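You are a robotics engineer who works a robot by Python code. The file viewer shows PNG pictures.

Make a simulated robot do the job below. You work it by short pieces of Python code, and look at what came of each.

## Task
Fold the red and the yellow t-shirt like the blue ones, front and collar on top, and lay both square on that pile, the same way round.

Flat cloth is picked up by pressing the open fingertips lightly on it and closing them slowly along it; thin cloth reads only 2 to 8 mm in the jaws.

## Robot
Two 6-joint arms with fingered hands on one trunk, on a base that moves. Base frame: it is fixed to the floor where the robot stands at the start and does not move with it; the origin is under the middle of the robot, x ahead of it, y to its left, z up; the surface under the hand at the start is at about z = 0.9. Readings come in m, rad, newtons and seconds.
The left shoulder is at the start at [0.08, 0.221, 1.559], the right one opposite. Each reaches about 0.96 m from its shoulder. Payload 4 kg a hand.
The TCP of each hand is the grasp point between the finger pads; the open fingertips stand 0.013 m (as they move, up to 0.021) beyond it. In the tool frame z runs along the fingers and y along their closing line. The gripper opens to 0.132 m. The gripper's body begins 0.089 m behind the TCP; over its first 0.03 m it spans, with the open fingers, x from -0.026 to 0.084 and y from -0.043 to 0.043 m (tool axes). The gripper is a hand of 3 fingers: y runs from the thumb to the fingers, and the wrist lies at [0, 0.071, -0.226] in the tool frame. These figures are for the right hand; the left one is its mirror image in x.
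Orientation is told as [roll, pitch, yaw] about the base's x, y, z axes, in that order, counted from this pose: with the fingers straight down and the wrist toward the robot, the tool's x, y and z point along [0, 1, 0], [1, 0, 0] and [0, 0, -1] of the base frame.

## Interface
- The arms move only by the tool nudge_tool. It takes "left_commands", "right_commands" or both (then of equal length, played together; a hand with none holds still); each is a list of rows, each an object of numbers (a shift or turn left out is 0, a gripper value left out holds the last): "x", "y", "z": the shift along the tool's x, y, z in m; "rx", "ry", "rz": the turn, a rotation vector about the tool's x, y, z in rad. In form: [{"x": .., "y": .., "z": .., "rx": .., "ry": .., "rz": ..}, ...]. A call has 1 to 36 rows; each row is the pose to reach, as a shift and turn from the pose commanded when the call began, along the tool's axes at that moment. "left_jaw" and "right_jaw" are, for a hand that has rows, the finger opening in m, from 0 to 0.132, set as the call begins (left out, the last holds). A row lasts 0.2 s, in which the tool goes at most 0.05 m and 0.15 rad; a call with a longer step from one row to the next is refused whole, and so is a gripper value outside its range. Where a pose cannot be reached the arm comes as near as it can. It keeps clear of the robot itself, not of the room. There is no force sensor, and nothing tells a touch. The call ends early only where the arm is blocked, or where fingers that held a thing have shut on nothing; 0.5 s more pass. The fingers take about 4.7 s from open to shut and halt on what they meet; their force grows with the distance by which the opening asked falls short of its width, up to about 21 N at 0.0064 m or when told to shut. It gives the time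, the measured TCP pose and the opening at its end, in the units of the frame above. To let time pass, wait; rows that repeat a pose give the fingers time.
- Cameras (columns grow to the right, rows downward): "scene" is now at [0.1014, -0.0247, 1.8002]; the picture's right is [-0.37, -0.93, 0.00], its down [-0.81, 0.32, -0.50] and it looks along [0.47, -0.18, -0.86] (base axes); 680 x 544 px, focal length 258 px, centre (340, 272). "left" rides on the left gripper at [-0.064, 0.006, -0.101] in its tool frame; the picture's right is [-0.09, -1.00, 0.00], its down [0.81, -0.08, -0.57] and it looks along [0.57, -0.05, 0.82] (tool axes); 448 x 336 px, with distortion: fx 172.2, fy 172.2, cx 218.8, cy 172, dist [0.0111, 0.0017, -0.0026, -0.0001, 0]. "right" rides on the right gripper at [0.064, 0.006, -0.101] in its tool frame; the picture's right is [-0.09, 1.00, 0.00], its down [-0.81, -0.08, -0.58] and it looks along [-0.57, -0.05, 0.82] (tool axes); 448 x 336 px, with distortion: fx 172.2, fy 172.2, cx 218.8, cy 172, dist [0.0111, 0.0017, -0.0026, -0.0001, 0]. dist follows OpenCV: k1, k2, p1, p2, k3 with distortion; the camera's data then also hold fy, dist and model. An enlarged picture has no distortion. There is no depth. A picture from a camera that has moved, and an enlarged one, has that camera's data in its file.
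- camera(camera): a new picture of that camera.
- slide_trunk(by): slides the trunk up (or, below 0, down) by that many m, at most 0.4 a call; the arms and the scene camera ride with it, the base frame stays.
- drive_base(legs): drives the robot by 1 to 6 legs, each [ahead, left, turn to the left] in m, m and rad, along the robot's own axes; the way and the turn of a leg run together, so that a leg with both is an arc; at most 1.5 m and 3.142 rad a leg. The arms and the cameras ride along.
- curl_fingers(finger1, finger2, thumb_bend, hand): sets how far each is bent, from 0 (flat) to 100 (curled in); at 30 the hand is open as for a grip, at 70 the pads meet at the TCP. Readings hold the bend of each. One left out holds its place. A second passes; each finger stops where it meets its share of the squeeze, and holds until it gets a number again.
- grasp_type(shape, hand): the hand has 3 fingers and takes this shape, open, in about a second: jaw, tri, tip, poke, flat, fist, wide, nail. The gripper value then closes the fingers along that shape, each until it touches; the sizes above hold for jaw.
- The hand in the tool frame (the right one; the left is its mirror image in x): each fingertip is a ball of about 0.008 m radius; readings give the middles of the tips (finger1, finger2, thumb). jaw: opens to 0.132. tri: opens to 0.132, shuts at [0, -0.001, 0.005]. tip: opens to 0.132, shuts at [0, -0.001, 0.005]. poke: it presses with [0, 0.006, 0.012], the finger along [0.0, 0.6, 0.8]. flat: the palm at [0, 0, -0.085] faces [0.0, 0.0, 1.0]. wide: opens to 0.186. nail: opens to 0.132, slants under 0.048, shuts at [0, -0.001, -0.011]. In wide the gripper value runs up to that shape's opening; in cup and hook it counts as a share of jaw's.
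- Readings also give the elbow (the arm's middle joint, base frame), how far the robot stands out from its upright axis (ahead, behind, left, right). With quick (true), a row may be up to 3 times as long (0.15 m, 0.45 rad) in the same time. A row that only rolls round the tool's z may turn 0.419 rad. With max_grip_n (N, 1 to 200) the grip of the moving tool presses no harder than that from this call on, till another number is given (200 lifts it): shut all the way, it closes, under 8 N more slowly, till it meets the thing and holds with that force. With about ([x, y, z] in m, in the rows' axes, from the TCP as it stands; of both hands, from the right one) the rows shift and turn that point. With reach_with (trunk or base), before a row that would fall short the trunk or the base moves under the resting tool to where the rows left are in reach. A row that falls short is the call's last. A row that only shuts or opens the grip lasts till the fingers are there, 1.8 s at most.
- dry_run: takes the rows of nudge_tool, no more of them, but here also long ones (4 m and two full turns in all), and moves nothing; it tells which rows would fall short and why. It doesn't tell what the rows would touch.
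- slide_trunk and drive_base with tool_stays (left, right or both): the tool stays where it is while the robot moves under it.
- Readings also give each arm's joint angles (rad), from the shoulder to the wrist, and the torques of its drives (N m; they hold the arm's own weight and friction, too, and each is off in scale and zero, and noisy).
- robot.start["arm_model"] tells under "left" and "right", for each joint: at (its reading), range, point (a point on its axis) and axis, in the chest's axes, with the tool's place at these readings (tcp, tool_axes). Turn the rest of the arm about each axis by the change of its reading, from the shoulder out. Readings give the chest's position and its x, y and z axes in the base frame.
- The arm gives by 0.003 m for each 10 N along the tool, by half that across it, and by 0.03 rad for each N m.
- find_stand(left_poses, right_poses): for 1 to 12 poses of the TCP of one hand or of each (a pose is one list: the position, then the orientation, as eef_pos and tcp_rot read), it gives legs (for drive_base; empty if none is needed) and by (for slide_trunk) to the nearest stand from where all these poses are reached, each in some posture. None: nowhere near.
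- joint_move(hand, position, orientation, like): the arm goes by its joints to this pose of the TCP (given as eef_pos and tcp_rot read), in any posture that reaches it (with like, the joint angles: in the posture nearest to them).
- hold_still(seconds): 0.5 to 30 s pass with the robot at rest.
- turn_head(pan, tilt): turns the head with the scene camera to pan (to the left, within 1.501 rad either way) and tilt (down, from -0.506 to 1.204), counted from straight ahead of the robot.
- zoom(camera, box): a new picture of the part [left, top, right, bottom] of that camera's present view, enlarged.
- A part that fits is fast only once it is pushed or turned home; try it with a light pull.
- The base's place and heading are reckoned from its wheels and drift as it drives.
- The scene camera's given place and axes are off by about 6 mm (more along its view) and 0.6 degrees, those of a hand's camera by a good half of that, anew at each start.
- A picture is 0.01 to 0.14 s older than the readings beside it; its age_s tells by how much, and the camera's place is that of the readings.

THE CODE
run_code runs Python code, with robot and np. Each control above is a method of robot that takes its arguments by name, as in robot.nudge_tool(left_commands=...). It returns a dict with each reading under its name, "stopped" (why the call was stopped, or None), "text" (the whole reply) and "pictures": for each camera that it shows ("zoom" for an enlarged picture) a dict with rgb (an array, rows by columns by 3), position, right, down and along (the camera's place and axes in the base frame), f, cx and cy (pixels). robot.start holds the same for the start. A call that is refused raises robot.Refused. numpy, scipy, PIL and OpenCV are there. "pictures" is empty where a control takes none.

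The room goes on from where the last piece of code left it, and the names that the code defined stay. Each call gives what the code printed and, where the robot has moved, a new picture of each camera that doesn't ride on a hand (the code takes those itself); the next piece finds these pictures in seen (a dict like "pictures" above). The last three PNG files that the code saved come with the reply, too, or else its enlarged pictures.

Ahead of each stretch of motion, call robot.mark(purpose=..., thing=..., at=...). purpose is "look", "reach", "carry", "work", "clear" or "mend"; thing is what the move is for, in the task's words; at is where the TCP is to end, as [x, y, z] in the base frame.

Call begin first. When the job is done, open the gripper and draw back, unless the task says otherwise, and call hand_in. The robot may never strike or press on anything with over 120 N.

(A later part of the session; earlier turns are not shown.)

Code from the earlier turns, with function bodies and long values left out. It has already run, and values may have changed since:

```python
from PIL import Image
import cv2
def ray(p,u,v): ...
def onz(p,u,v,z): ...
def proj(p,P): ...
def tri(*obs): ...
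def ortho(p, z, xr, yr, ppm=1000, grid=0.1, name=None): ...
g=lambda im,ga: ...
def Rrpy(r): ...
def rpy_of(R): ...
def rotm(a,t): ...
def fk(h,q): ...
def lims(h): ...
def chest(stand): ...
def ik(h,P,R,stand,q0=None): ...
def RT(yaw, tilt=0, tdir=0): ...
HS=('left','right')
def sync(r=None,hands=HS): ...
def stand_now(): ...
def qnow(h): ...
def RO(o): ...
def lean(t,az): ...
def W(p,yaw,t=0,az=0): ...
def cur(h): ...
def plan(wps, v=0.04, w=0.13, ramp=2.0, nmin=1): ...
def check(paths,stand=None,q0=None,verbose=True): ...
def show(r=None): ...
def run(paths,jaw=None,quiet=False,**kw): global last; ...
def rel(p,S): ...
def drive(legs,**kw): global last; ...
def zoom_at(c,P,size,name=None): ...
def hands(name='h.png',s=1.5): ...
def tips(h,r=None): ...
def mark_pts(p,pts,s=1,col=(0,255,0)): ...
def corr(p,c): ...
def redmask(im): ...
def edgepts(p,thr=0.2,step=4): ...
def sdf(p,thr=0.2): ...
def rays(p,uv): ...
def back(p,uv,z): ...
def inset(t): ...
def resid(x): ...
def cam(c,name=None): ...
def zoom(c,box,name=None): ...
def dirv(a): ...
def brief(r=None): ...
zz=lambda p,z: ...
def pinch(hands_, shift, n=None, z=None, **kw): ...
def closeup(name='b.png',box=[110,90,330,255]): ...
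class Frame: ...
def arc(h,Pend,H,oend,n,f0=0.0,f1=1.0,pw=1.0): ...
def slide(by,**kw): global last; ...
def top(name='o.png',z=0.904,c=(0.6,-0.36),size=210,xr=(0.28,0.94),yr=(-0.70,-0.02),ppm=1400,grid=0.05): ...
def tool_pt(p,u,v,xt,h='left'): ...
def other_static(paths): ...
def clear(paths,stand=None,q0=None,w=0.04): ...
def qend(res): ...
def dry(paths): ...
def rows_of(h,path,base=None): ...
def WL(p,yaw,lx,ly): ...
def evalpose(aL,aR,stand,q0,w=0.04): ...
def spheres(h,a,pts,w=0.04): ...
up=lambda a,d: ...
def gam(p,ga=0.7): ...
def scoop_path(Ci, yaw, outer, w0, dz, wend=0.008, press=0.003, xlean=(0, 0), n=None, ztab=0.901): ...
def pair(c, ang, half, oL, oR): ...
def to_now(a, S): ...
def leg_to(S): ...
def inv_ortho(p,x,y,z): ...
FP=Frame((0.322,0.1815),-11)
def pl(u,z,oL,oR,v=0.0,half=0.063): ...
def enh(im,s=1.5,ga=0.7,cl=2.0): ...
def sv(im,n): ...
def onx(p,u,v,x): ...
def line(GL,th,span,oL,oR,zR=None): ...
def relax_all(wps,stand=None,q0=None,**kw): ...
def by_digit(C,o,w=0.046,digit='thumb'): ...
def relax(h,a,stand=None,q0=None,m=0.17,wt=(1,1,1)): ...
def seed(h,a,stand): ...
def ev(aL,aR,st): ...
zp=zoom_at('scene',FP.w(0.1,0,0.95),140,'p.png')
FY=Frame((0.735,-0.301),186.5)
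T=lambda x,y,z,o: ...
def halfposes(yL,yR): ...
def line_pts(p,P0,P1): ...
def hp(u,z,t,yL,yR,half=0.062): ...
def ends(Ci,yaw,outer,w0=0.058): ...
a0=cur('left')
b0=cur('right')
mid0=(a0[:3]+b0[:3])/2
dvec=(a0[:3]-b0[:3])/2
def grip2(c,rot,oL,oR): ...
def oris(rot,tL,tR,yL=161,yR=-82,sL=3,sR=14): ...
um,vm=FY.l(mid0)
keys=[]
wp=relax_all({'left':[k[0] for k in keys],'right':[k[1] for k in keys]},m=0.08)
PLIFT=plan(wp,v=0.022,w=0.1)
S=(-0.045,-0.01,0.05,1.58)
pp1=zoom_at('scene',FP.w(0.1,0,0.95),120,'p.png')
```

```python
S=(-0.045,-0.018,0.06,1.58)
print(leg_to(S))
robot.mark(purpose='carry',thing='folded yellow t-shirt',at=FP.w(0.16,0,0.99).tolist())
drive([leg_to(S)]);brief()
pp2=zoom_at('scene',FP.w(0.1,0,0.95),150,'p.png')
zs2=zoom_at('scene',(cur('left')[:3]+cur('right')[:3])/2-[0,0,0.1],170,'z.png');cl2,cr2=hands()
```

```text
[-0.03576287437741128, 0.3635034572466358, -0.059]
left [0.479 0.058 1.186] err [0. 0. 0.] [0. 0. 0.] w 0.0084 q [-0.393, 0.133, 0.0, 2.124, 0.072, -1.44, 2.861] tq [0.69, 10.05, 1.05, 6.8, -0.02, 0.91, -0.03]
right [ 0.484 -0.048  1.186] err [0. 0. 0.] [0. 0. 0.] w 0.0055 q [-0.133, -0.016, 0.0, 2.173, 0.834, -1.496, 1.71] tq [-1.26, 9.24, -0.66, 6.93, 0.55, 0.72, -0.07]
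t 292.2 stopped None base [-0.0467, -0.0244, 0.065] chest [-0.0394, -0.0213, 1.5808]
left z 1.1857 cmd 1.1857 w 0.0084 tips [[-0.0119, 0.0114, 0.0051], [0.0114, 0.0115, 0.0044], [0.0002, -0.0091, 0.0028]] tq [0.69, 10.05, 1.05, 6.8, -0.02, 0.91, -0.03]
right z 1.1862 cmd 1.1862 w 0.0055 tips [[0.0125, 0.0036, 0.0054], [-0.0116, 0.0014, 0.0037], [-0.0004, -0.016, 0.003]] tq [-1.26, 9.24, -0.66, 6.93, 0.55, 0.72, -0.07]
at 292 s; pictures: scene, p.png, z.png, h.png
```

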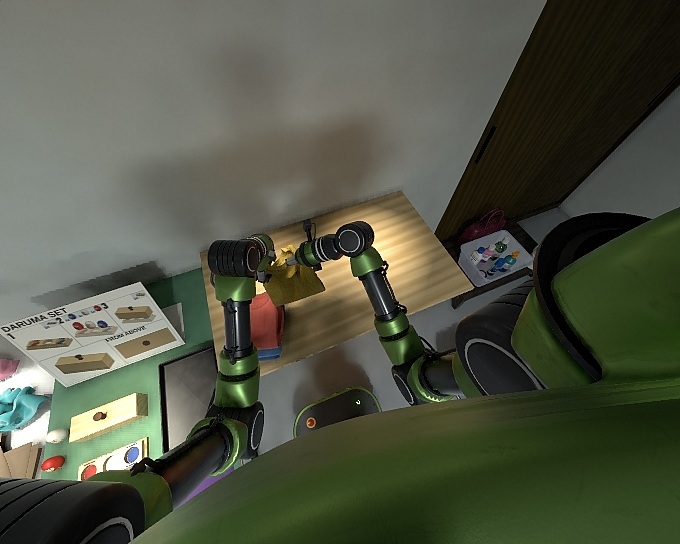

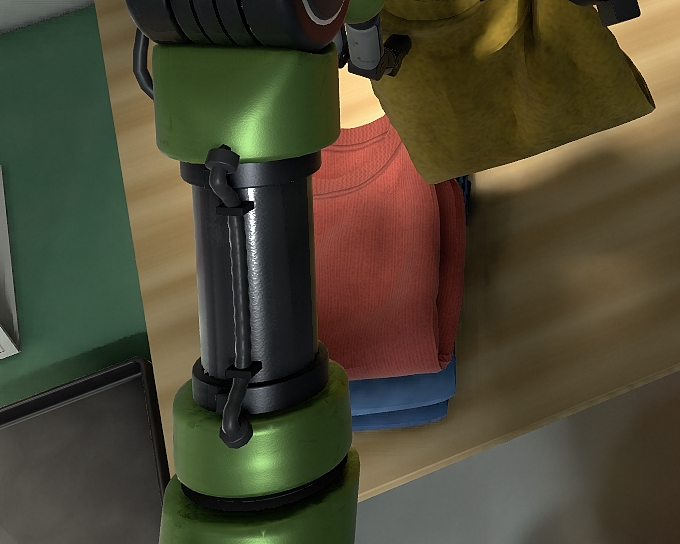

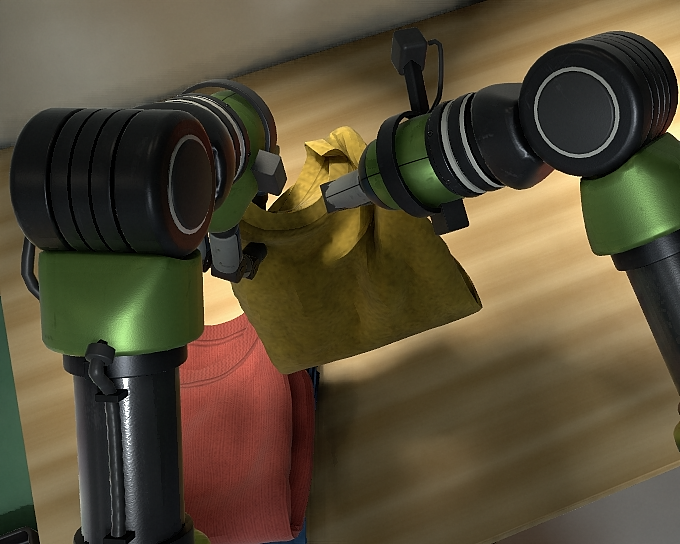

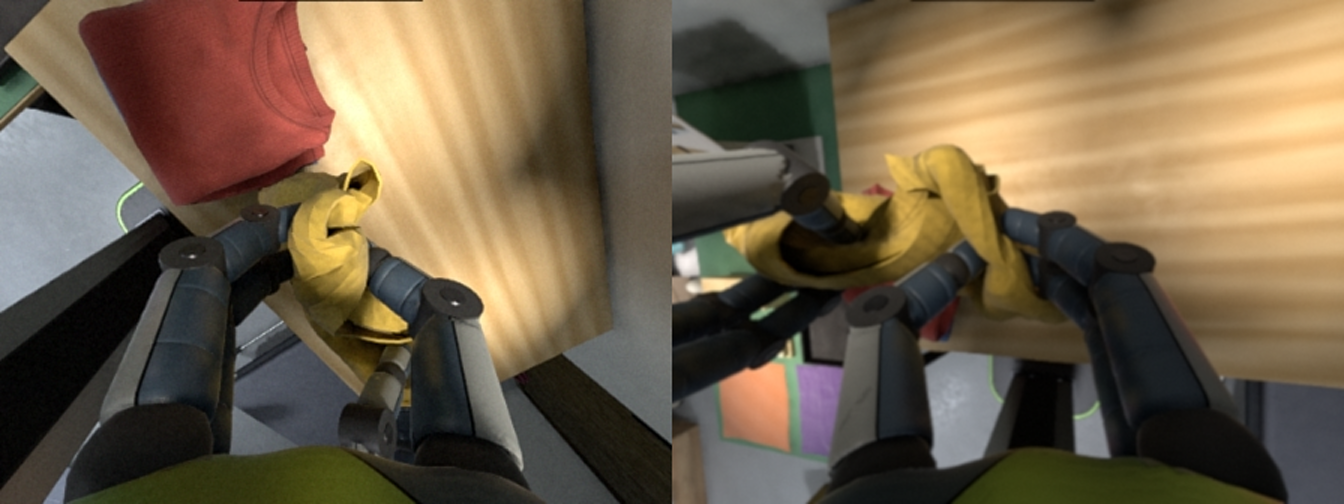

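```python
def rep(n,r): print(n,r[0].round(3),'FP',FP.l(r[0]).round(3),np.round(r[1],4))
rep('red R collar tip (now)',tri((pp2,385,114),(cl2,333/1.5,111/1.5)))
rep('red R collar tip (two stands)',tri((pp2,385,114),(pp1,464,36)))
rep('red L collar tip',tri((pp1,289,54),(zp,277,80)))
rep('blue top near R',tri((pp2,453,394),(pp1,476,453)))
rep('blue low near R',tri((pp2,447,415),(pp1,474,474)))
rep('red near R',tri((pp2,441,368),(pp1,440,428)))
rep('red near R hand',tri((pp2,441,368),(cl2,175/1.5,203/1.5)))
rep('red near L hand',tri((pp1,124,420),(cl2,80/1.5,30/1.5)))
rep('red front collar',tri((pp2,330,197),(pp1,345,163)))
rep('yellow low L',tri((zs2,288,373),(cl2,258/1.5,192/1.5)))
for z in (1.03,1.025,1.02): print(z,onz(zs2,288,373,z),onz(zs2,481,308,z))
print(cur('left'),cur('right'))
a=ortho(cl2,0.97,(0.26,0.60),(0.02,0.34),ppm=2000,grid=0.05)
def draw(im,xr,yr,ppm,pts,col):
    q=np.array([[(yr[1]-P[1])*ppm,(xr[1]-P[0])*ppm] for P in pts]).astype(np.int32);cv2.polylines(im,[q],True,col,1)
box=[FP.w(0,-0.0865),FP.w(0.212,-0.0865),FP.w(0.212,0.0865),FP.w(0,0.0865)]
draw(a,(0.26,0.60),(0.02,0.34),2000,box,(0,255,0));Image.fromarray(a).save('o.png')
zl=zoom('left',[30,0,250,165],'b.png')
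```

```text
red R collar tip (now) [0.536 0.102 0.97 ] FP [0.225 0.038] [0.004 0.004]
red R collar tip (two stands) [0.552 0.11  0.94 ] FP [0.24  0.026] [0.002 0.002]
red L collar tip [0.57  0.217 0.939] FP [ 0.236 -0.082] [0. 0.]
blue top near R [0.313 0.101 0.918] FP [0.007 0.081] [0.001 0.001]
blue low near R [0.305 0.112 0.899] FP [-0.003  0.072] [0. 0.]
red near R [0.323 0.1   0.956] FP [0.017 0.08 ] [0.001 0.001]
red near R hand [0.322 0.1   0.963] FP [0.015 0.08 ] [0.001 0.001]
red near L hand [0.364 0.256 0.97 ] FP [ 0.027 -0.081] [0. 0.]
red front collar [0.478 0.158 0.966] FP [ 0.158 -0.007] [0.001 0.001]
yellow low L [0.432 0.071 1.034] FP [0.129 0.088] [0.003 0.003]
1.03 [0.435 0.069 1.03 ] [ 0.445 -0.099  1.03 ]
1.025 [0.437 0.069 1.025] [ 0.447 -0.099  1.025]
1.02 [0.44 0.07 1.02] [ 0.45 -0.1   1.02]
[  0.479   0.058   1.186 146.906   9.804   3.589] [  0.484  -0.048   1.186 -85.094  29.175  14.759]
at 292 s; pictures: o.png, b.png
```

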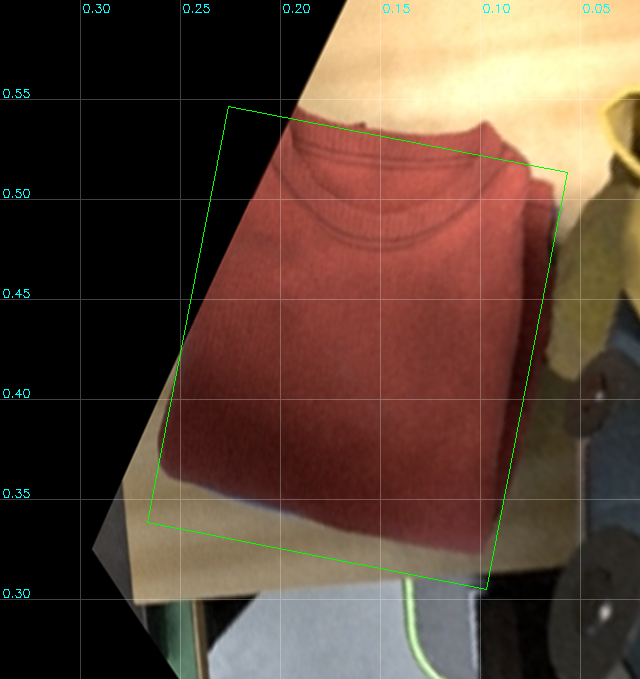

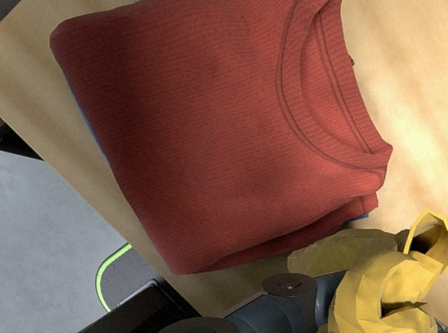

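```python
rep('yellow low R',tri((zs2,481,308),(cr2,(1068-672)/1.5,318/1.5)))
def key(u,v,z,tL,tR,yL=161,sL=0,sR=13,rot=-17.5): return grip2(FP.w(u,v,z),rot,*oris(rot,tL,tR,yL=yL,sL=sL,sR=sR))
k0=key(0.085,0.06,1.18,10,29,yL=156,sL=2,rot=-12);k1=key(0.052,-0.014,1.152,10,28,yL=160)
wp=relax_all({'left':[k0[0],k1[0]],'right':[k0[1],k1[1]]},m=0.08)
P=plan(wp,v=0.025,w=0.08,ramp=3);clear(P,w=0.02)
if dry(P):
    run(P);brief()
    pp3=zoom_at('scene',FP.w(0.05,0,0.98),140,'p.png');cl3,cr3=hands()
```

```text
yellow low R [ 0.418 -0.088  1.085] FP [0.146 0.246] [0.007 0.007]
left n 13 maxerr 0.0000 at 8 min margin 0.16 q end [ 0.25 -0.14  2.31  0.63 -1.55  2.34] elbow zmin 1.20
right n 13 maxerr 0.0000 at 2 min margin 0.27 q end [-0.88 -0.04  2.11  0.06 -1.05  2.49] elbow zmin 1.20
arm gap 0.044 row 1 [19, 28] wall gap 0.359 lowest 1.131
every row is in reach
left [0.387 0.237 1.152] err [ 0. -0. -0.] [ 0.002  0.001 -0.003] w 0.0084 q [0.239, -0.166, 0.0, 2.328, 0.623, -1.538, 2.337] tq [0.34, 5.03, 1.22, 6.5, 0.18, 0.83, 0.08]
right [0.366 0.132 1.151] err [ 0.001 -0.002 -0.001] [0.001 0.003 0.   ] w 0.0058 q [-0.89, -0.063, 0.0, 2.122, 0.056, -1.045, 2.499] tq [-0.66, 7.93, -0.27, 8.14, 0.18, 0.93, -0.06]
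t 295.9 stopped None base [-0.0467, -0.0245, 0.065] chest [-0.0402, -0.0219, 1.5808]
left z 1.1517 cmd 1.1520 w 0.0084 tips [[-0.0119, 0.0114, 0.0051], [0.0114, 0.0115, 0.0044], [0.0002, -0.0091, 0.0028]] tq [0.34, 5.03, 1.22, 6.5, 0.18, 0.83, 0.08]
right z 1.1515 cmd 1.1520 w 0.0058 tips [[0.0125, 0.0036, 0.0054], [-0.0116, 0.0014, 0.0037], [-0.0004, -0.016, 0.003]] tq [-0.66, 7.93, -0.27, 8.14, 0.18, 0.93, -0.06]
at 296 s; pictures: scene, p.png, h.png
```

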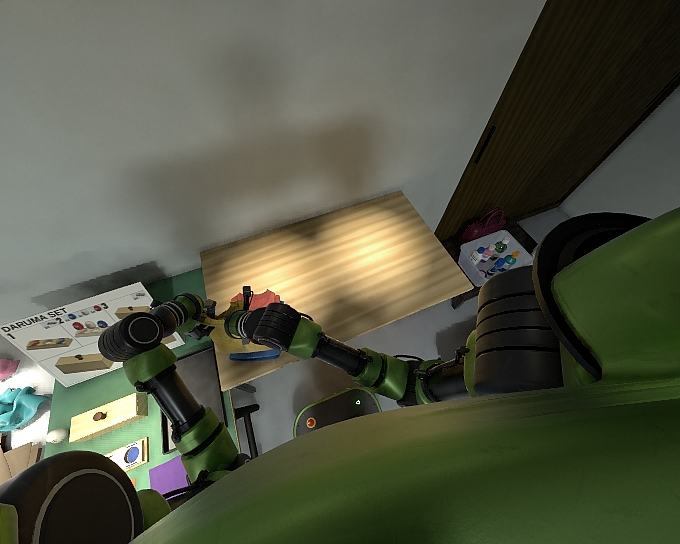

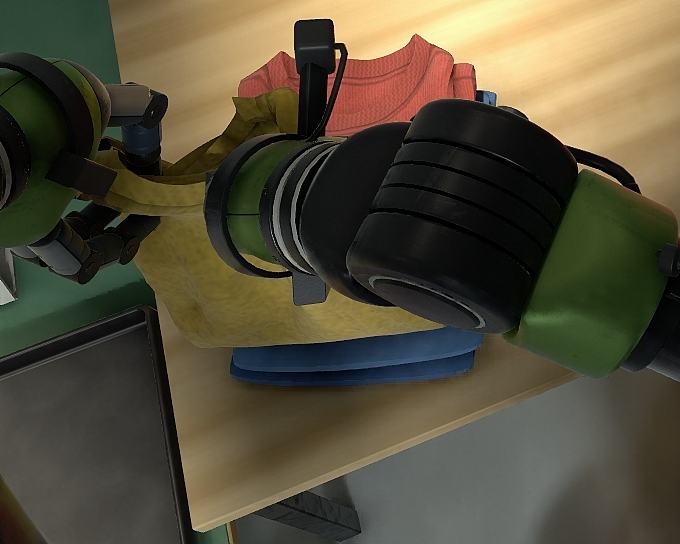

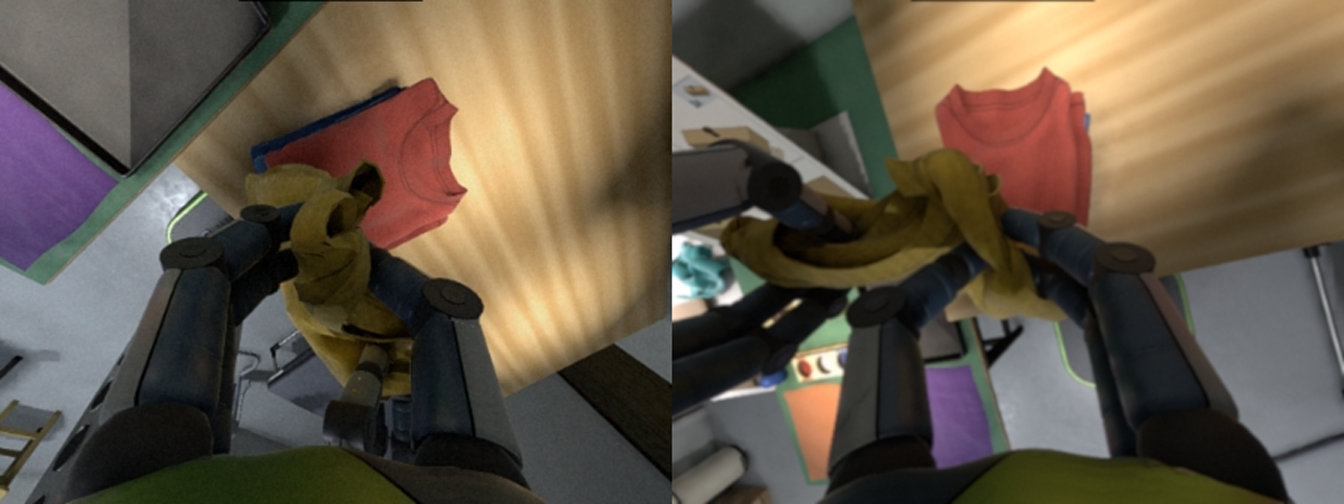

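```python
zl=zoom('left',[130,70,290,190],'b.png');zr=zoom('right',[150,130,310,250],'z.png')
rep('yellow low L',tri((pp3,192,344),(cl3,246/1.5,176/1.5)))
rep('blue top near L',tri((pp3,232,362),(cl3,252/1.5,156/1.5)))
for z in (1.0,0.995): print(z,FP.l(onz(pp3,194,346,z)),FP.l(onz(pp3,320,343,z)),FP.l(onz(pp3,440,327,z)))
print('blue',FP.l(onz(pp3,232,362,0.925)),FP.l(onz(pp3,477,349,0.925)))
print('red tips',[FP.l(tri((pp3,*a),(cr3,(b[0]-672)/1.5,b[1]/1.5),(cl3,c[0]/1.5,c[1]/1.5))[0]) for a,b,c in [((283,52),(955,84),(458,108)),((416,34),(1046,68),(467,192))]],tri((pp3,283,52),(cl3,458/1.5,108/1.5)),tri((pp3,416,34),(cl3,467/1.5,192/1.5)))
```

```text
yellow low L [0.343 0.263 1.007] FP [ 0.005 -0.084] [0. 0.]
blue top near L [0.347 0.265 0.935] FP [ 0.008 -0.087] [0.002 0.002]
1.0 [ 0.006 -0.085] [-0.001 -0.005] [0.001 0.072]
0.995 [ 0.007 -0.087] [ 0.    -0.007] [0.002 0.07 ]
blue [ 0.012 -0.09 ] [0.003 0.08 ]
red tips [array([ 0.218, -0.055]), array([0.225, 0.042])] (array([0.55 , 0.192, 0.979]), [0.00042902052878014853, 0.0004290205287802849]) (array([0.537, 0.096, 0.976]), [3.6911523929581956e-05, 3.691152392936815e-05])
at 296 s; pictures: b.png, z.png
```

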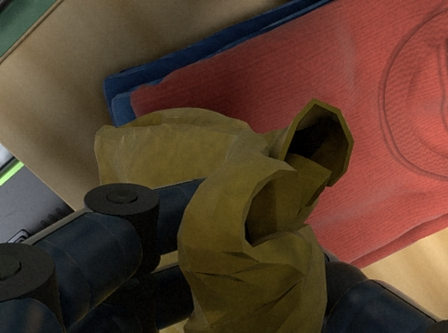

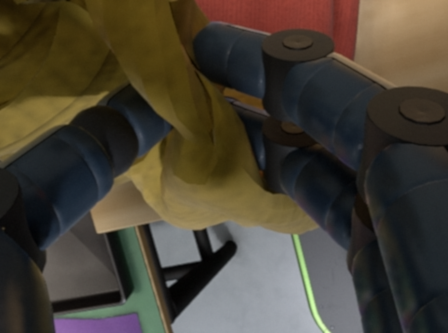

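```python
K=[key(0.055,-0.014,1.127,10,28,yL=160),key(0.100,-0.011,1.098,8,24),key(0.136,-0.006,1.060,2,16),key(0.157,-0.003,1.022,-6,8,sL=2),key(0.165,-0.001,0.996,-11,3,sL=3,sR=14)]
wp=relax_all({'left':[k[0] for k in K],'right':[k[1] for k in K]},m=0.08)
PLAY=plan(wp,v=0.016,w=0.08,ramp=2.5);clear(PLAY,w=0.02);print(len(PLAY['left']))
if dry(PLAY):
    robot.mark(purpose='carry',thing='folded yellow t-shirt, onto the pile',at=K[-1][0][:3].tolist())
    run({h:PLAY[h][:10] for h in HS});brief();print(FP.l((cur('left')[:3]+cur('right')[:3])/2))
    pp4=zoom_at('scene',FP.w(0.08,0,0.98),140,'p.png');cl4,cr4=hands()
```

```text
left n 16 maxerr 0.0000 at 13 min margin 0.26 q end [-0.01  0.22  1.49  0.35 -1.34  2.45] elbow zmin 1.20
right n 16 maxerr 0.0000 at 13 min margin 0.47 q end [-0.45  0.19  1.43  0.78 -1.04  2.02] elbow zmin 1.20
arm gap 0.042 row 15 [22, 25] wall gap 0.286 lowest 0.979
16
every row is in reach
left [0.468 0.213 1.061] err [ 0.001 -0.    -0.   ] [-0.003 -0.004  0.001] w 0.0084 q [0.082, 0.017, 0.0, 1.892, 0.494, -1.356, 2.388] tq [0.42, 8.91, 0.88, 6.48, 0.16, 0.72, -0.05]
right [0.447 0.108 1.06 ] err [ 0.001 -0.001 -0.001] [-0.001 -0.002 -0.001] w 0.0058 q [-0.593, 0.042, 0.0, 1.78, 0.492, -0.988, 2.19] tq [-1.3, 11.54, -0.51, 7.84, 0.42, 0.58, 0.01]
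t 299.3 stopped None base [-0.0467, -0.0245, 0.065] chest [-0.0395, -0.0219, 1.5808]
left z 1.0606 cmd 1.0608 w 0.0084 tips [[-0.0119, 0.0114, 0.0051], [0.0114, 0.0115, 0.0044], [0.0002, -0.0091, 0.0028]] tq [0.42, 8.91, 0.88, 6.48, 0.16, 0.72, -0.05]
right z 1.0595 cmd 1.0608 w 0.0058 tips [[0.0125, 0.0036, 0.0054], [-0.0116, 0.0014, 0.0037], [-0.0004, -0.016, 0.003]] tq [-1.3, 11.54, -0.51, 7.84, 0.42, 0.58, 0.01]
[ 0.135 -0.006]
at 299 s; pictures: scene, p.png, h.png
```

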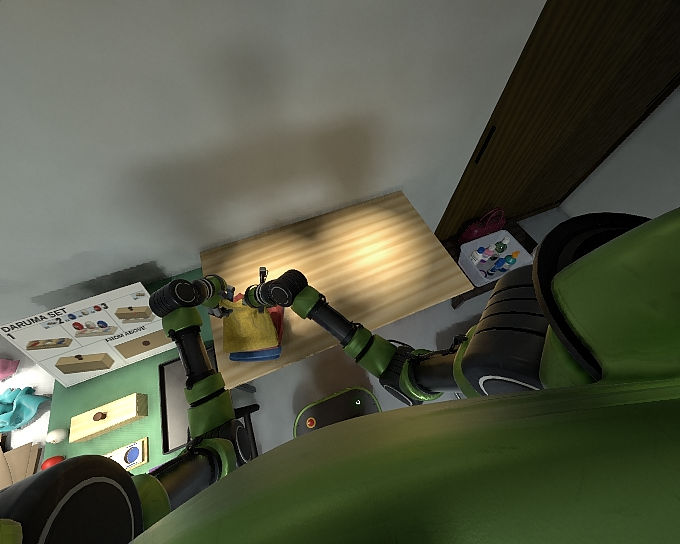

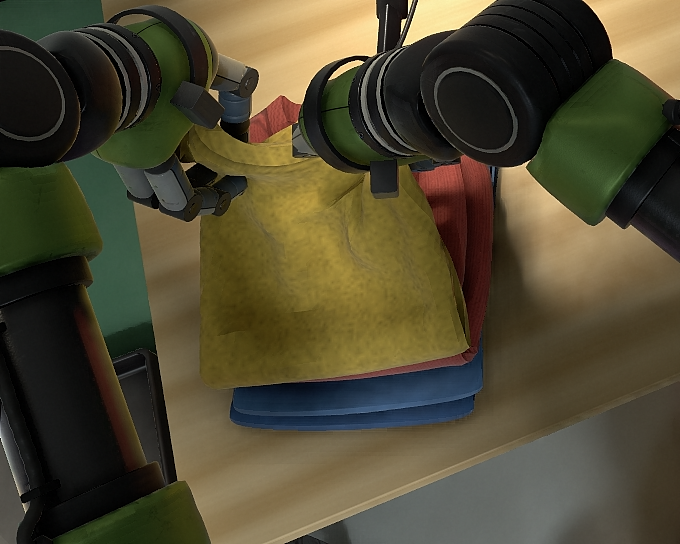

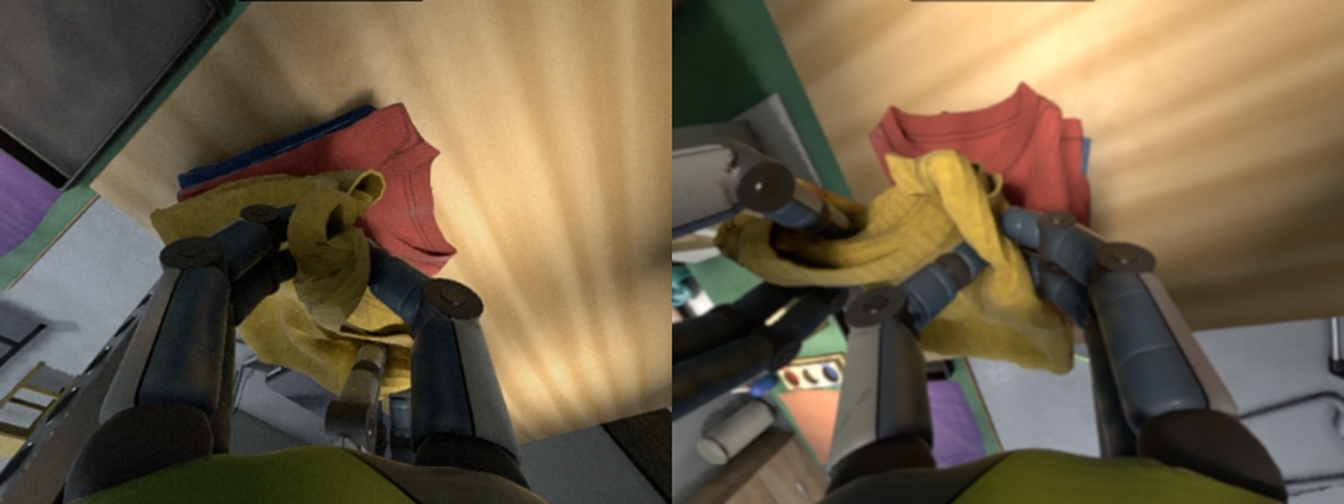

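```python
rep('yellow near L',tri((pp4,201,381),(cl4,151/1.5,213/1.5)))
rep('yellow near R',tri((pp4,469,348),(cr4,(1072-672)/1.5,370/1.5)))
for z in (0.975,0.985): print(z,FP.l(onz(pp4,201,381,z)),FP.l(onz(pp4,340,377,z)),FP.l(onz(pp4,469,348,z)))
print('red near R',FP.l(onz(pp4,474,358,0.96)),'blue',FP.l(onz(pp4,234,408,0.925)),FP.l(onz(pp4,483,388,0.925)))
print(FP.l(cur('left')[:3]),FP.l(cur('right')[:3]))
```

```text
yellow near L [0.353 0.264 0.987] FP [ 0.015 -0.087] [0.001 0.001]
yellow near R [0.319 0.094 0.997] FP [0.014 0.087] [0.003 0.003]
0.975 [ 0.018 -0.092] [ 0.011 -0.   ] [0.021 0.085]
0.985 [ 0.015 -0.088] [0.008 0.003] [0.018 0.087]
red near R [0.018 0.085] blue [ 0.011 -0.088] [0.006 0.084]
[ 0.136 -0.059] [0.135 0.047]
at 299 s; pictures: none, as the robot has not moved
```

```python
K=[key(0.155,-0.002,1.022,-6,8,sL=2),key(0.163,0.0,0.996,-11,3,sL=3,sR=14)]
wp=relax_all({'left':[k[0] for k in K],'right':[k[1] for k in K]},m=0.08)
P=plan(wp,v=0.016,w=0.08,ramp=2.0)
run(P);brief();print(tips('left'),tips('right'))
pp5=zoom_at('scene',FP.w(0.1,0,0.98),140,'p.png');cl5,cr5=hands();closeup(box=[100,70,340,250]);Image.fromarray(g(np.array(Image.open('b.png')),0.75)).save('b.png')
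```

```text
left [0.494 0.202 0.996] err [ 0.001 -0.001  0.   ] [ 0.001  0.    -0.003] w 0.0084 q [-0.019, 0.192, 0.0, 1.527, 0.34, -1.346, 2.456] tq [0.53, 11.82, 1.29, 6.49, 0.14, 0.52, -0.06]
right [0.472 0.097 0.995] err [ 0.001 -0.001 -0.001] [0.    0.001 0.002] w 0.0058 q [-0.447, 0.164, 0.0, 1.461, 0.778, -1.042, 2.021] tq [-1.55, 13.74, -0.82, 6.9, 0.69, 0.47, 0.04]
t 301.5 stopped None base [-0.0467, -0.0245, 0.065] chest [-0.0388, -0.0221, 1.5808]
left z 0.9963 cmd 0.9960 w 0.0084 tips [[-0.0115, 0.0118, 0.0046], [0.0119, 0.012, 0.0049], [0.0001, -0.0092, 0.0016]] tq [0.53, 11.82, 1.29, 6.49, 0.14, 0.52, -0.06]
right z 0.9949 cmd 0.9960 w 0.0058 tips [[0.0125, 0.0036, 0.0054], [-0.0116, 0.0014, 0.0037], [-0.0004, -0.016, 0.003]] tq [-1.55, 13.74, -0.82, 6.9, 0.69, 0.47, 0.04]
[[0.491 0.218 0.994]
 [0.477 0.2   0.994]
 [0.501 0.196 0.993]] [[0.485 0.093 0.99 ]
 [0.461 0.099 0.99 ]
 [0.475 0.113 0.996]]
at 302 s; pictures: scene, p.png, h.png, b.png
```

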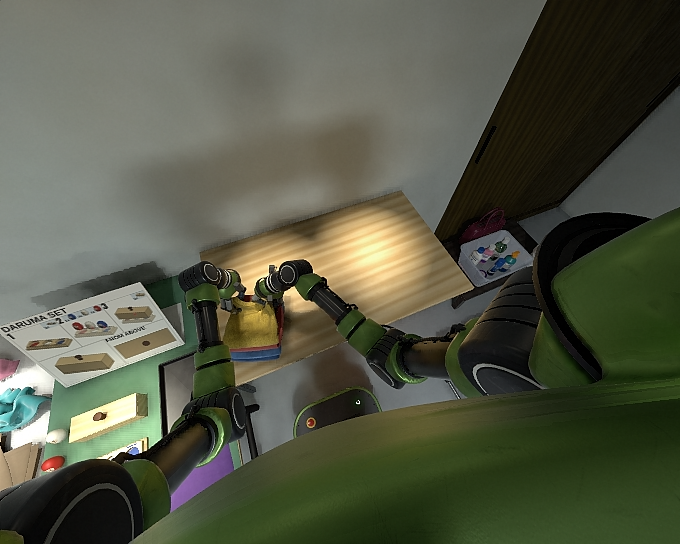

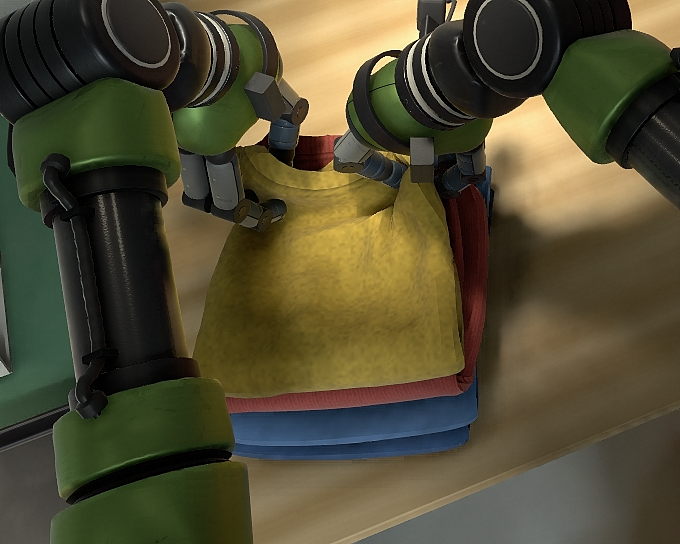

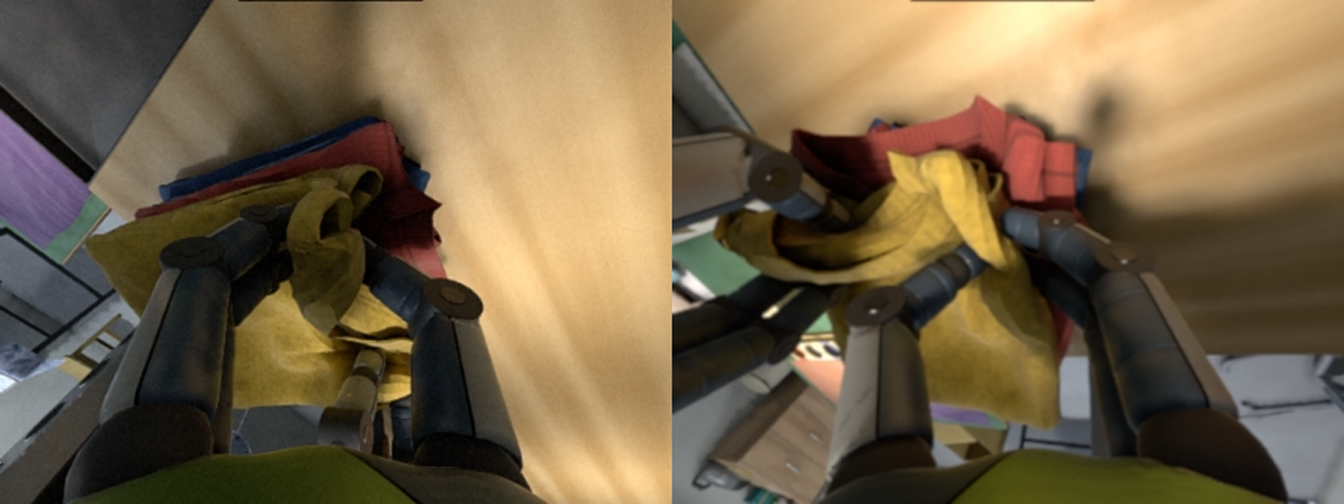

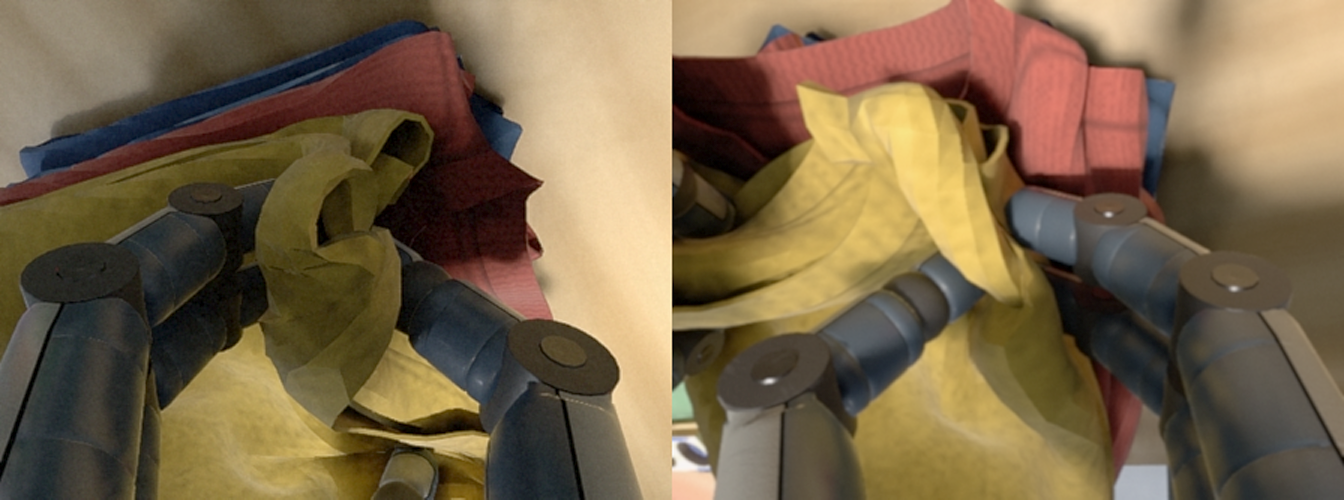

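```python
print(stand_now());brief()
rep('yellow near R',tri((pp5,464,370),(cr5,(1058-672)/1.5,425/1.5)))
for z in (0.985,0.995): print(z,FP.l(onz(pp5,300,395,z)),FP.l(onz(pp5,464,370,z)),FP.l(onz(cl5,86/1.5,240/1.5,z)))
def open_path(h,inner,w0,w1,dz0,dz1,rise,n,extra=0.0):
    # inner digit stays (plus a small onward shift), outer digit draws out from under the edge
    a=cur(h);yaw=a[3];az=yaw if inner=='thumb' else yaw+180   # direction from inner to outer digit
    R_=RO(a[3:]);s=-1 if inner=='thumb' else 1
    Ci=a[:3]+R_@np.array([0,s*(w0/2+0.008),0.0045]);out=[]
    l0=a[4:].copy()
    for i in range(1,n+3):
        f=min(1,i/n);w=w0+(w1-w0)*f;D=w+0.016
        l1=np.array(lean(np.degrees(np.arcsin(dz1/(w1+0.016))),az+180))
        k=1-(1-f)**2;o=np.r_[yaw,l0+(l1-l0)*k]
        out.append(by_digit(Ci+dirv(az)*extra*f+[0,0,rise*f],o,w,inner))
    return np.array(out)
n=9
OL=open_path('left','fingers',0.0084,0.058,0,0.004,0.006,n,0.003)
OR=open_path('right','thumb',0.0058,0.054,0,0.006,0.005,n,0.003)
PO={'left':OL,'right':OR}
print(OL[[0,4,-1]],OR[[0,4,-1]]);clear(PO,w=0.04);print(dry(PO))
```

```text
(-0.0467, -0.0245, 0.065, 1.5808)
left z 0.9963 cmd 0.9960 w 0.0084 tips [[-0.0115, 0.0118, 0.0046], [0.0119, 0.012, 0.0049], [0.0001, -0.0092, 0.0016]] tq [0.53, 11.82, 1.29, 6.49, 0.14, 0.52, -0.06]
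right z 0.9949 cmd 0.9960 w 0.0058 tips [[0.0125, 0.0036, 0.0054], [-0.0116, 0.0014, 0.0037], [-0.0004, -0.016, 0.003]] tq [-1.55, 13.74, -0.82, 6.9, 0.69, 0.47, 0.04]
yellow near R [0.324 0.092 1.   ] FP [0.019 0.088] [0.002 0.002]
0.985 [ 0.019 -0.021] [0.023 0.087] [ 0.004 -0.085]
0.995 [ 0.016 -0.017] [0.02  0.089] [ 0.022 -0.087]
[[  0.495   0.201   0.997 143.5    -8.602   4.372]
 [  0.505   0.193   1.    143.5    -4.019   2.475]
 [  0.514   0.186   1.002 143.5    -2.491   1.843]] [[  0.471   0.095   0.996 -99.5     4.608  11.424]
 [  0.469   0.084   0.999 -99.5     1.761   6.493]
 [  0.467   0.072   1.001 -99.5     0.812   4.85 ]]
left n 11 maxerr 0.0000 at 4 min margin 0.56 q end [-0.02  0.19  1.54  0.42 -1.23  2.41] elbow zmin 1.22
right n 11 maxerr 0.0000 at 5 min margin 0.81 q end [-0.44  0.22  1.45  0.63 -1.2   2.15] elbow zmin 1.22
arm gap 0.039 row 0 [19, 28] wall gap 0.282 lowest 0.978
every row is in reach
True
at 302 s; pictures: scene
```

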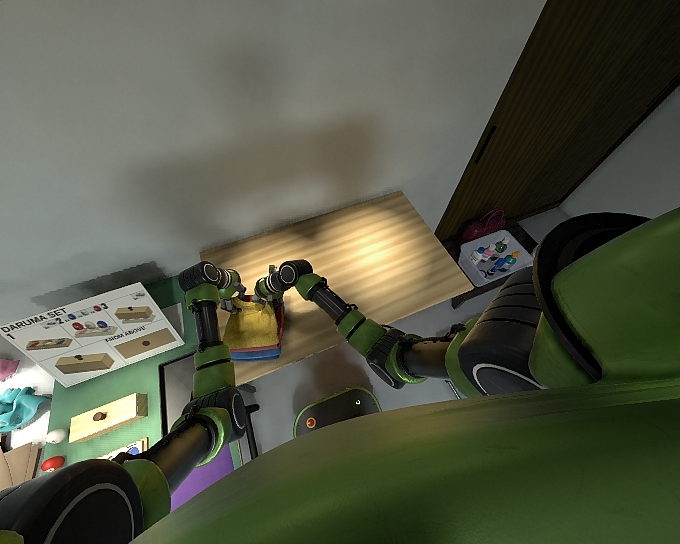

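```python
robot.mark(purpose='clear',thing='folded yellow t-shirt',at=OL[-1][:3].tolist())
run(PO,jaw={'left':0.058,'right':0.054});brief();print(tips('left'),tips('right'))
pp6=zoom_at('scene',FP.w(0.12,0,0.99),120,'p.png');closeup(box=[100,70,340,250]);Image.fromarray(g(np.array(Image.open('b.png')),0.75)).save('b.png')
```

```text
left [0.515 0.185 1.002] err [ 0.001 -0.001 -0.   ] [ 0.004  0.002 -0.001] w 0.0578 q [-0.026, 0.164, 0.0, 1.564, 0.405, -1.225, 2.426] tq [0.22, 11.46, 0.64, 7.6, 0.16, 0.47, 0.06]
right [0.468 0.071 0.999] err [ 0.001 -0.001 -0.002] [ 0.001  0.003 -0.001] w 0.0545 q [-0.44, 0.201, 0.0, 1.475, 0.637, -1.201, 2.152] tq [-1.68, 14.08, -1.02, 7.43, 0.65, 0.45, 0.07]
t 304.0 stopped None base [-0.0467, -0.0245, 0.065] chest [-0.0385, -0.0221, 1.5808]
left z 1.0021 cmd 1.0025 w 0.0578 tips [[-0.0121, 0.0369, 0.0063], [0.0119, 0.0364, 0.0055], [-0.0001, -0.0381, 0.0041]] tq [0.22, 11.46, 0.64, 7.6, 0.16, 0.47, 0.06]
right z 0.9992 cmd 1.0007 w 0.0545 tips [[0.0124, 0.0348, 0.0052], [-0.0114, 0.0349, 0.0048], [0.0004, -0.0366, 0.004]] tq [-1.68, 14.08, -1.02, 7.43, 0.65, 0.45, 0.07]
[[0.492 0.217 0.998]
 [0.479 0.198 0.999]
 [0.546 0.163 0.996]] [[0.475 0.035 0.991]
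 [0.451 0.039 0.991]
 [0.475 0.107 0.998]]
at 304 s; pictures: scene, p.png, b.png
```

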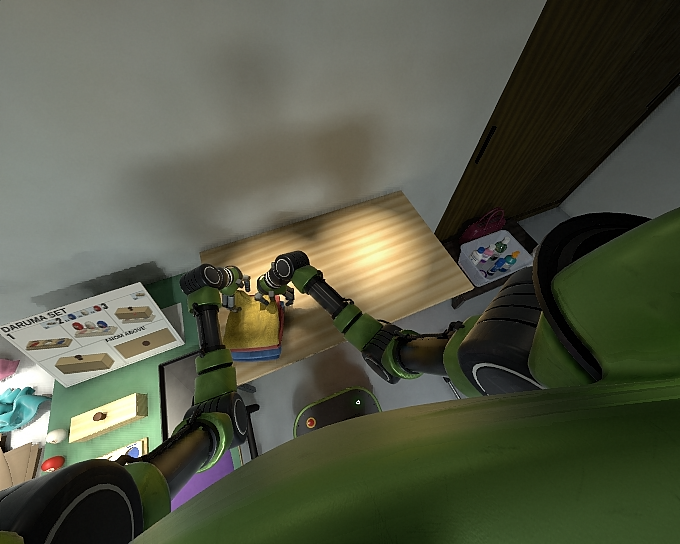

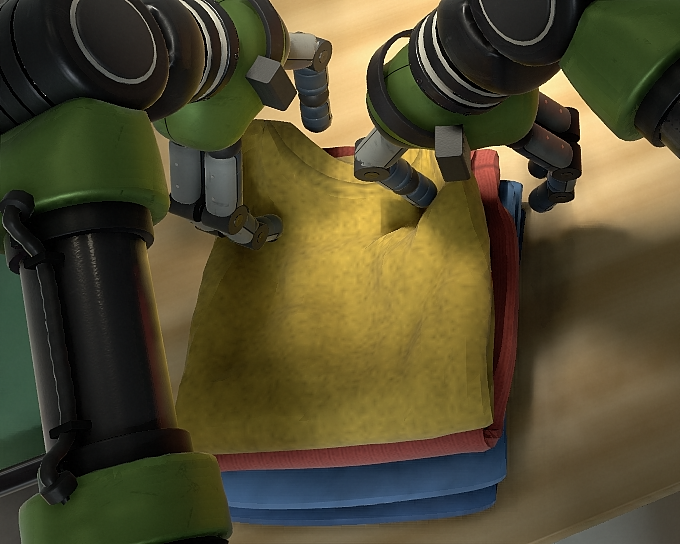

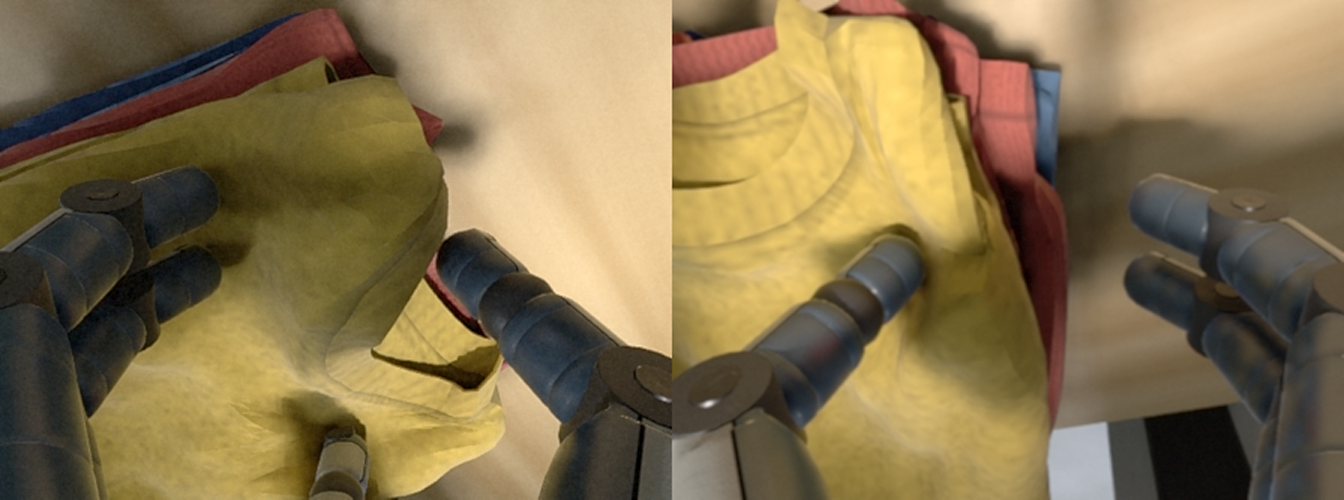

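```python
a=cur('left');b=cur('right')
wL=[a+[0.001,0,0.02,0,0,0],a+[-0.005,0.012,0.065,0,1,-1],WL([0.47,0.25,1.12],140,4,0),WL([0.43,0.295,1.145],138,8,-2)]
wR=[b+[0,-0.008,0.02,0,0,0],b+[-0.004,-0.03,0.06,0,1,0],WL([0.445,-0.03,1.11],-100,6,4),WL([0.425,-0.085,1.135],-102,8,4)]
wp=relax_all({'left':wL,'right':wR},m=0.1)
P=plan(wp,v=0.025,w=0.1,ramp=2.5);clear(P,w=0.058)
if dry(P):
    robot.mark(purpose='clear',thing='pile of t-shirts',at=wL[-1][:3].tolist())
    run({h:P[h][:3] for h in HS},quiet=True) if False else None
    run(P,jaw=None);brief()
    pp7=zoom_at('scene',FP.w(0.11,0,0.97),130,'p.png');cl7,cr7=hands()
    a_=ortho(pp7,0.995,(0.26,0.62),(0.0,0.34),ppm=2200,grid=0.05);draw(a_,(0.26,0.62),(0.0,0.34),2200,box,(0,255,0));Image.fromarray(a_).save('o.png')
```

```text
left n 12 maxerr 0.0000 at 3 min margin 0.35 q end [ 0.36  0.04  2.1   0.72 -1.66  2.2 ] elbow zmin 1.21
right n 12 maxerr 0.0000 at 11 min margin 0.39 q end [-0.15 -0.02  2.15  0.66 -1.62  2.16] elbow zmin 1.21
arm gap 0.047 row 0 [22, 18] wall gap 0.281 lowest 0.990
every row is in reach
left [0.431 0.294 1.145] err [ 0.001 -0.001  0.   ] [-0.001  0.002 -0.001] w 0.0578 q [0.363, 0.021, 0.0, 2.124, 0.716, -1.655, 2.204] tq [0.47, 7.92, 0.96, 5.85, 0.34, 0.62, 0.06]
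right [ 0.426 -0.086  1.134] err [ 0.001 -0.001 -0.001] [0.002 0.003 0.002] w 0.0545 q [-0.138, -0.042, 0.0, 2.161, 0.672, -1.621, 2.147] tq [-1.17, 9.22, -0.77, 7.16, 0.7, 0.46, 0.08]
t 307.4 stopped None base [-0.0467, -0.0245, 0.065] chest [-0.0396, -0.0223, 1.5809]
left z 1.1451 cmd 1.1450 w 0.0578 tips [[-0.0121, 0.0369, 0.0063], [0.0119, 0.0364, 0.0055], [-0.0001, -0.0381, 0.0041]] tq [0.47, 7.92, 0.96, 5.85, 0.34, 0.62, 0.06]
right z 1.1341 cmd 1.1350 w 0.0545 tips [[0.0124, 0.0348, 0.0052], [-0.0114, 0.0349, 0.0048], [0.0004, -0.0366, 0.004]] tq [-1.17, 9.22, -0.77, 7.16, 0.7, 0.46, 0.08]
at 307 s; pictures: scene, p.png, h.png, o.png
```

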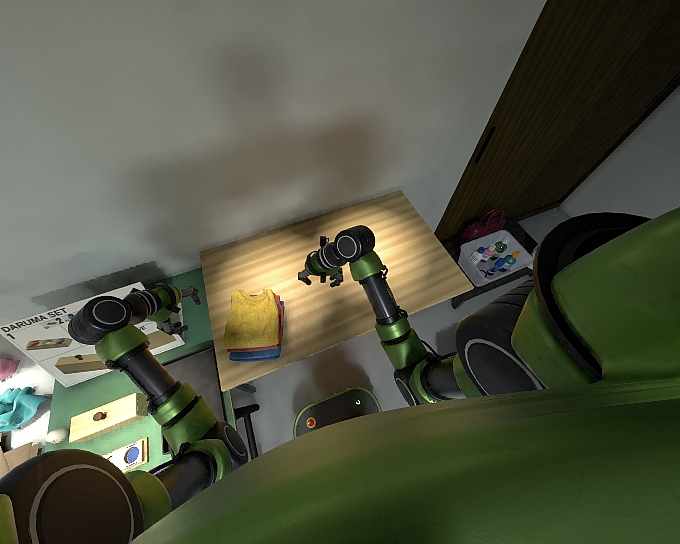

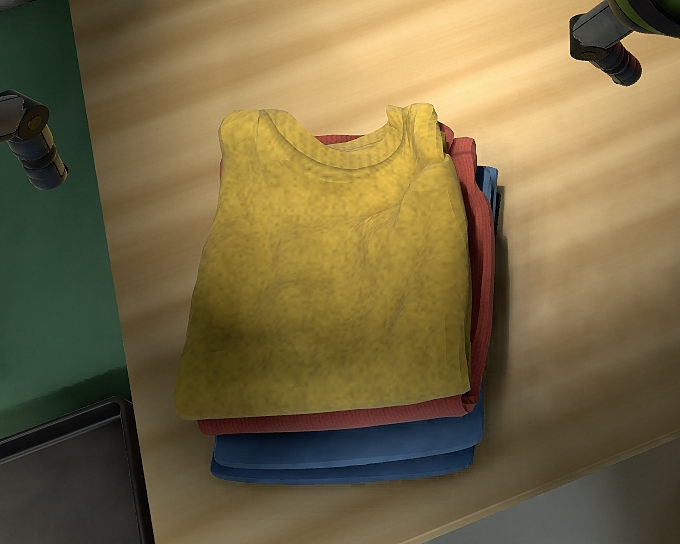

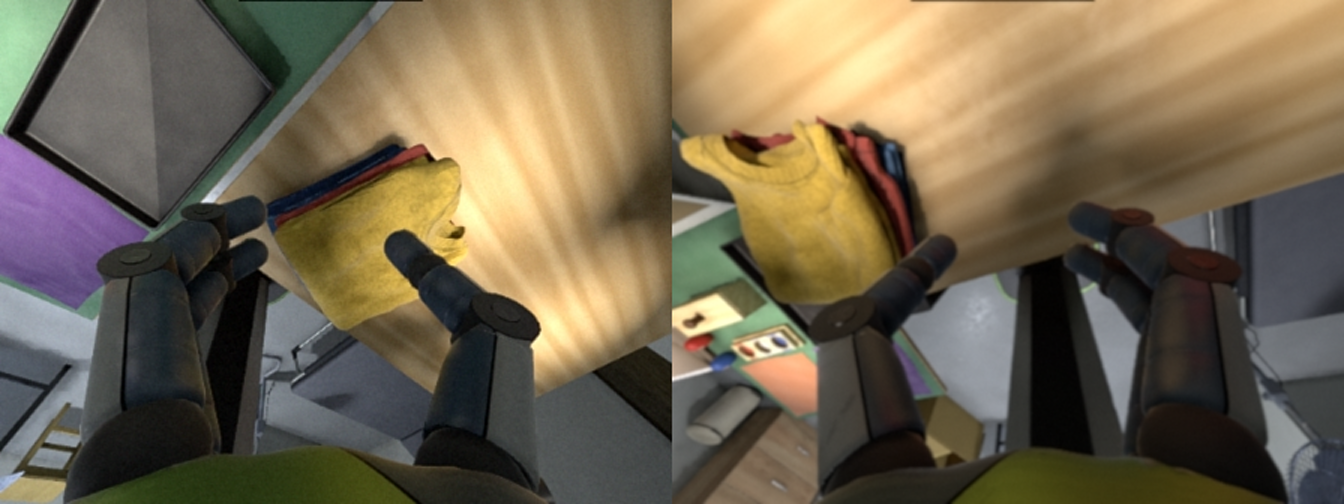

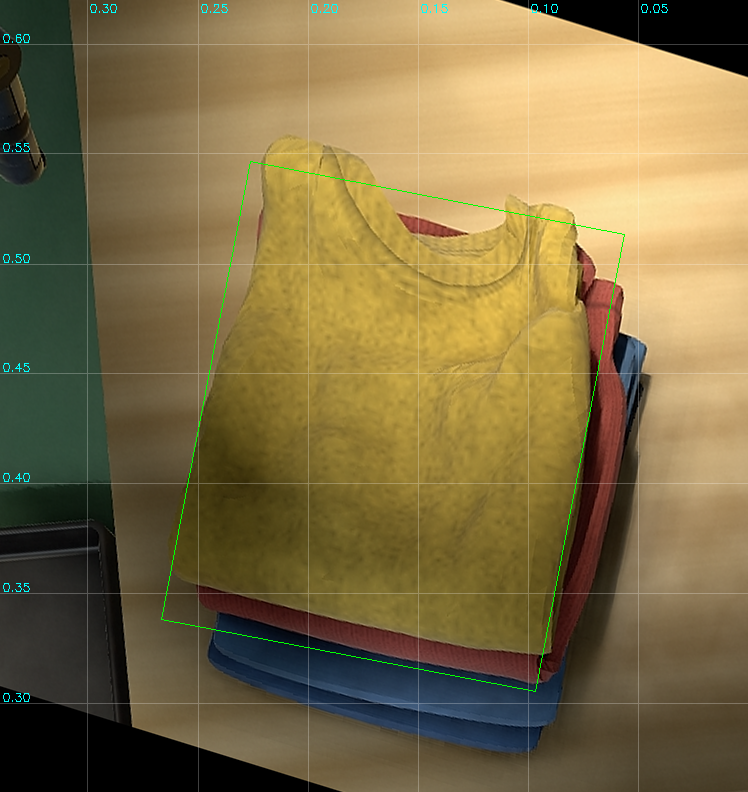

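```python
zl=zoom_at('left',FP.w(0.11,0,0.97),180);zr=zoom_at('right',FP.w(0.12,0,0.97),200)
Image.fromarray(g(cv2.resize(np.hstack([zl['rgb'],zr['rgb']]),None,fx=1.5,fy=1.5,interpolation=cv2.INTER_CUBIC),0.8)).save('b.png')
zc=zoom_at('scene',FP.w(0.18,0,0.99),75);Image.fromarray(g(zc['rgb'],0.85)).save('z.png')
rep('yellow near L',tri((pp7,177,412),(cl7,274/1.5,234/1.5)))
rep('yellow near R',tri((pp7,468,390),(cl7,343/1.5,329/1.5)))
rep('yellow far L',tri((pp7,228,113),(cl7,455/1.5,160/1.5),(cr7,(684-672)/1.5,143/1.5)))
rep('yellow R collar tip',tri((pp7,390,105),(cr7,(797-672)/1.5,121/1.5)))
rep('red near L',tri((pp7,199,430),(cl7,272/1.5,226/1.5)))
rep('blue near L',tri((pp7,215,461),(cl7,269/1.5,216/1.5)))
```

```text
yellow near L [0.362 0.262 0.996] FP [ 0.024 -0.087] [0.001 0.001]
yellow near R [0.328 0.089 0.993] FP [0.023 0.09 ] [0.004 0.004]
yellow far L [0.548 0.211 1.006] FP [ 0.216 -0.072] [0.003 0.002 0.004]
yellow R collar tip [0.535 0.108 0.985] FP [0.223 0.032] [0.002 0.002]
red near L [0.357 0.261 0.966] FP [ 0.019 -0.085] [0.001 0.001]
blue near L [0.349 0.264 0.929] FP [ 0.01  -0.086] [0.001 0.001]
at 307 s; pictures: b.png, z.png
```

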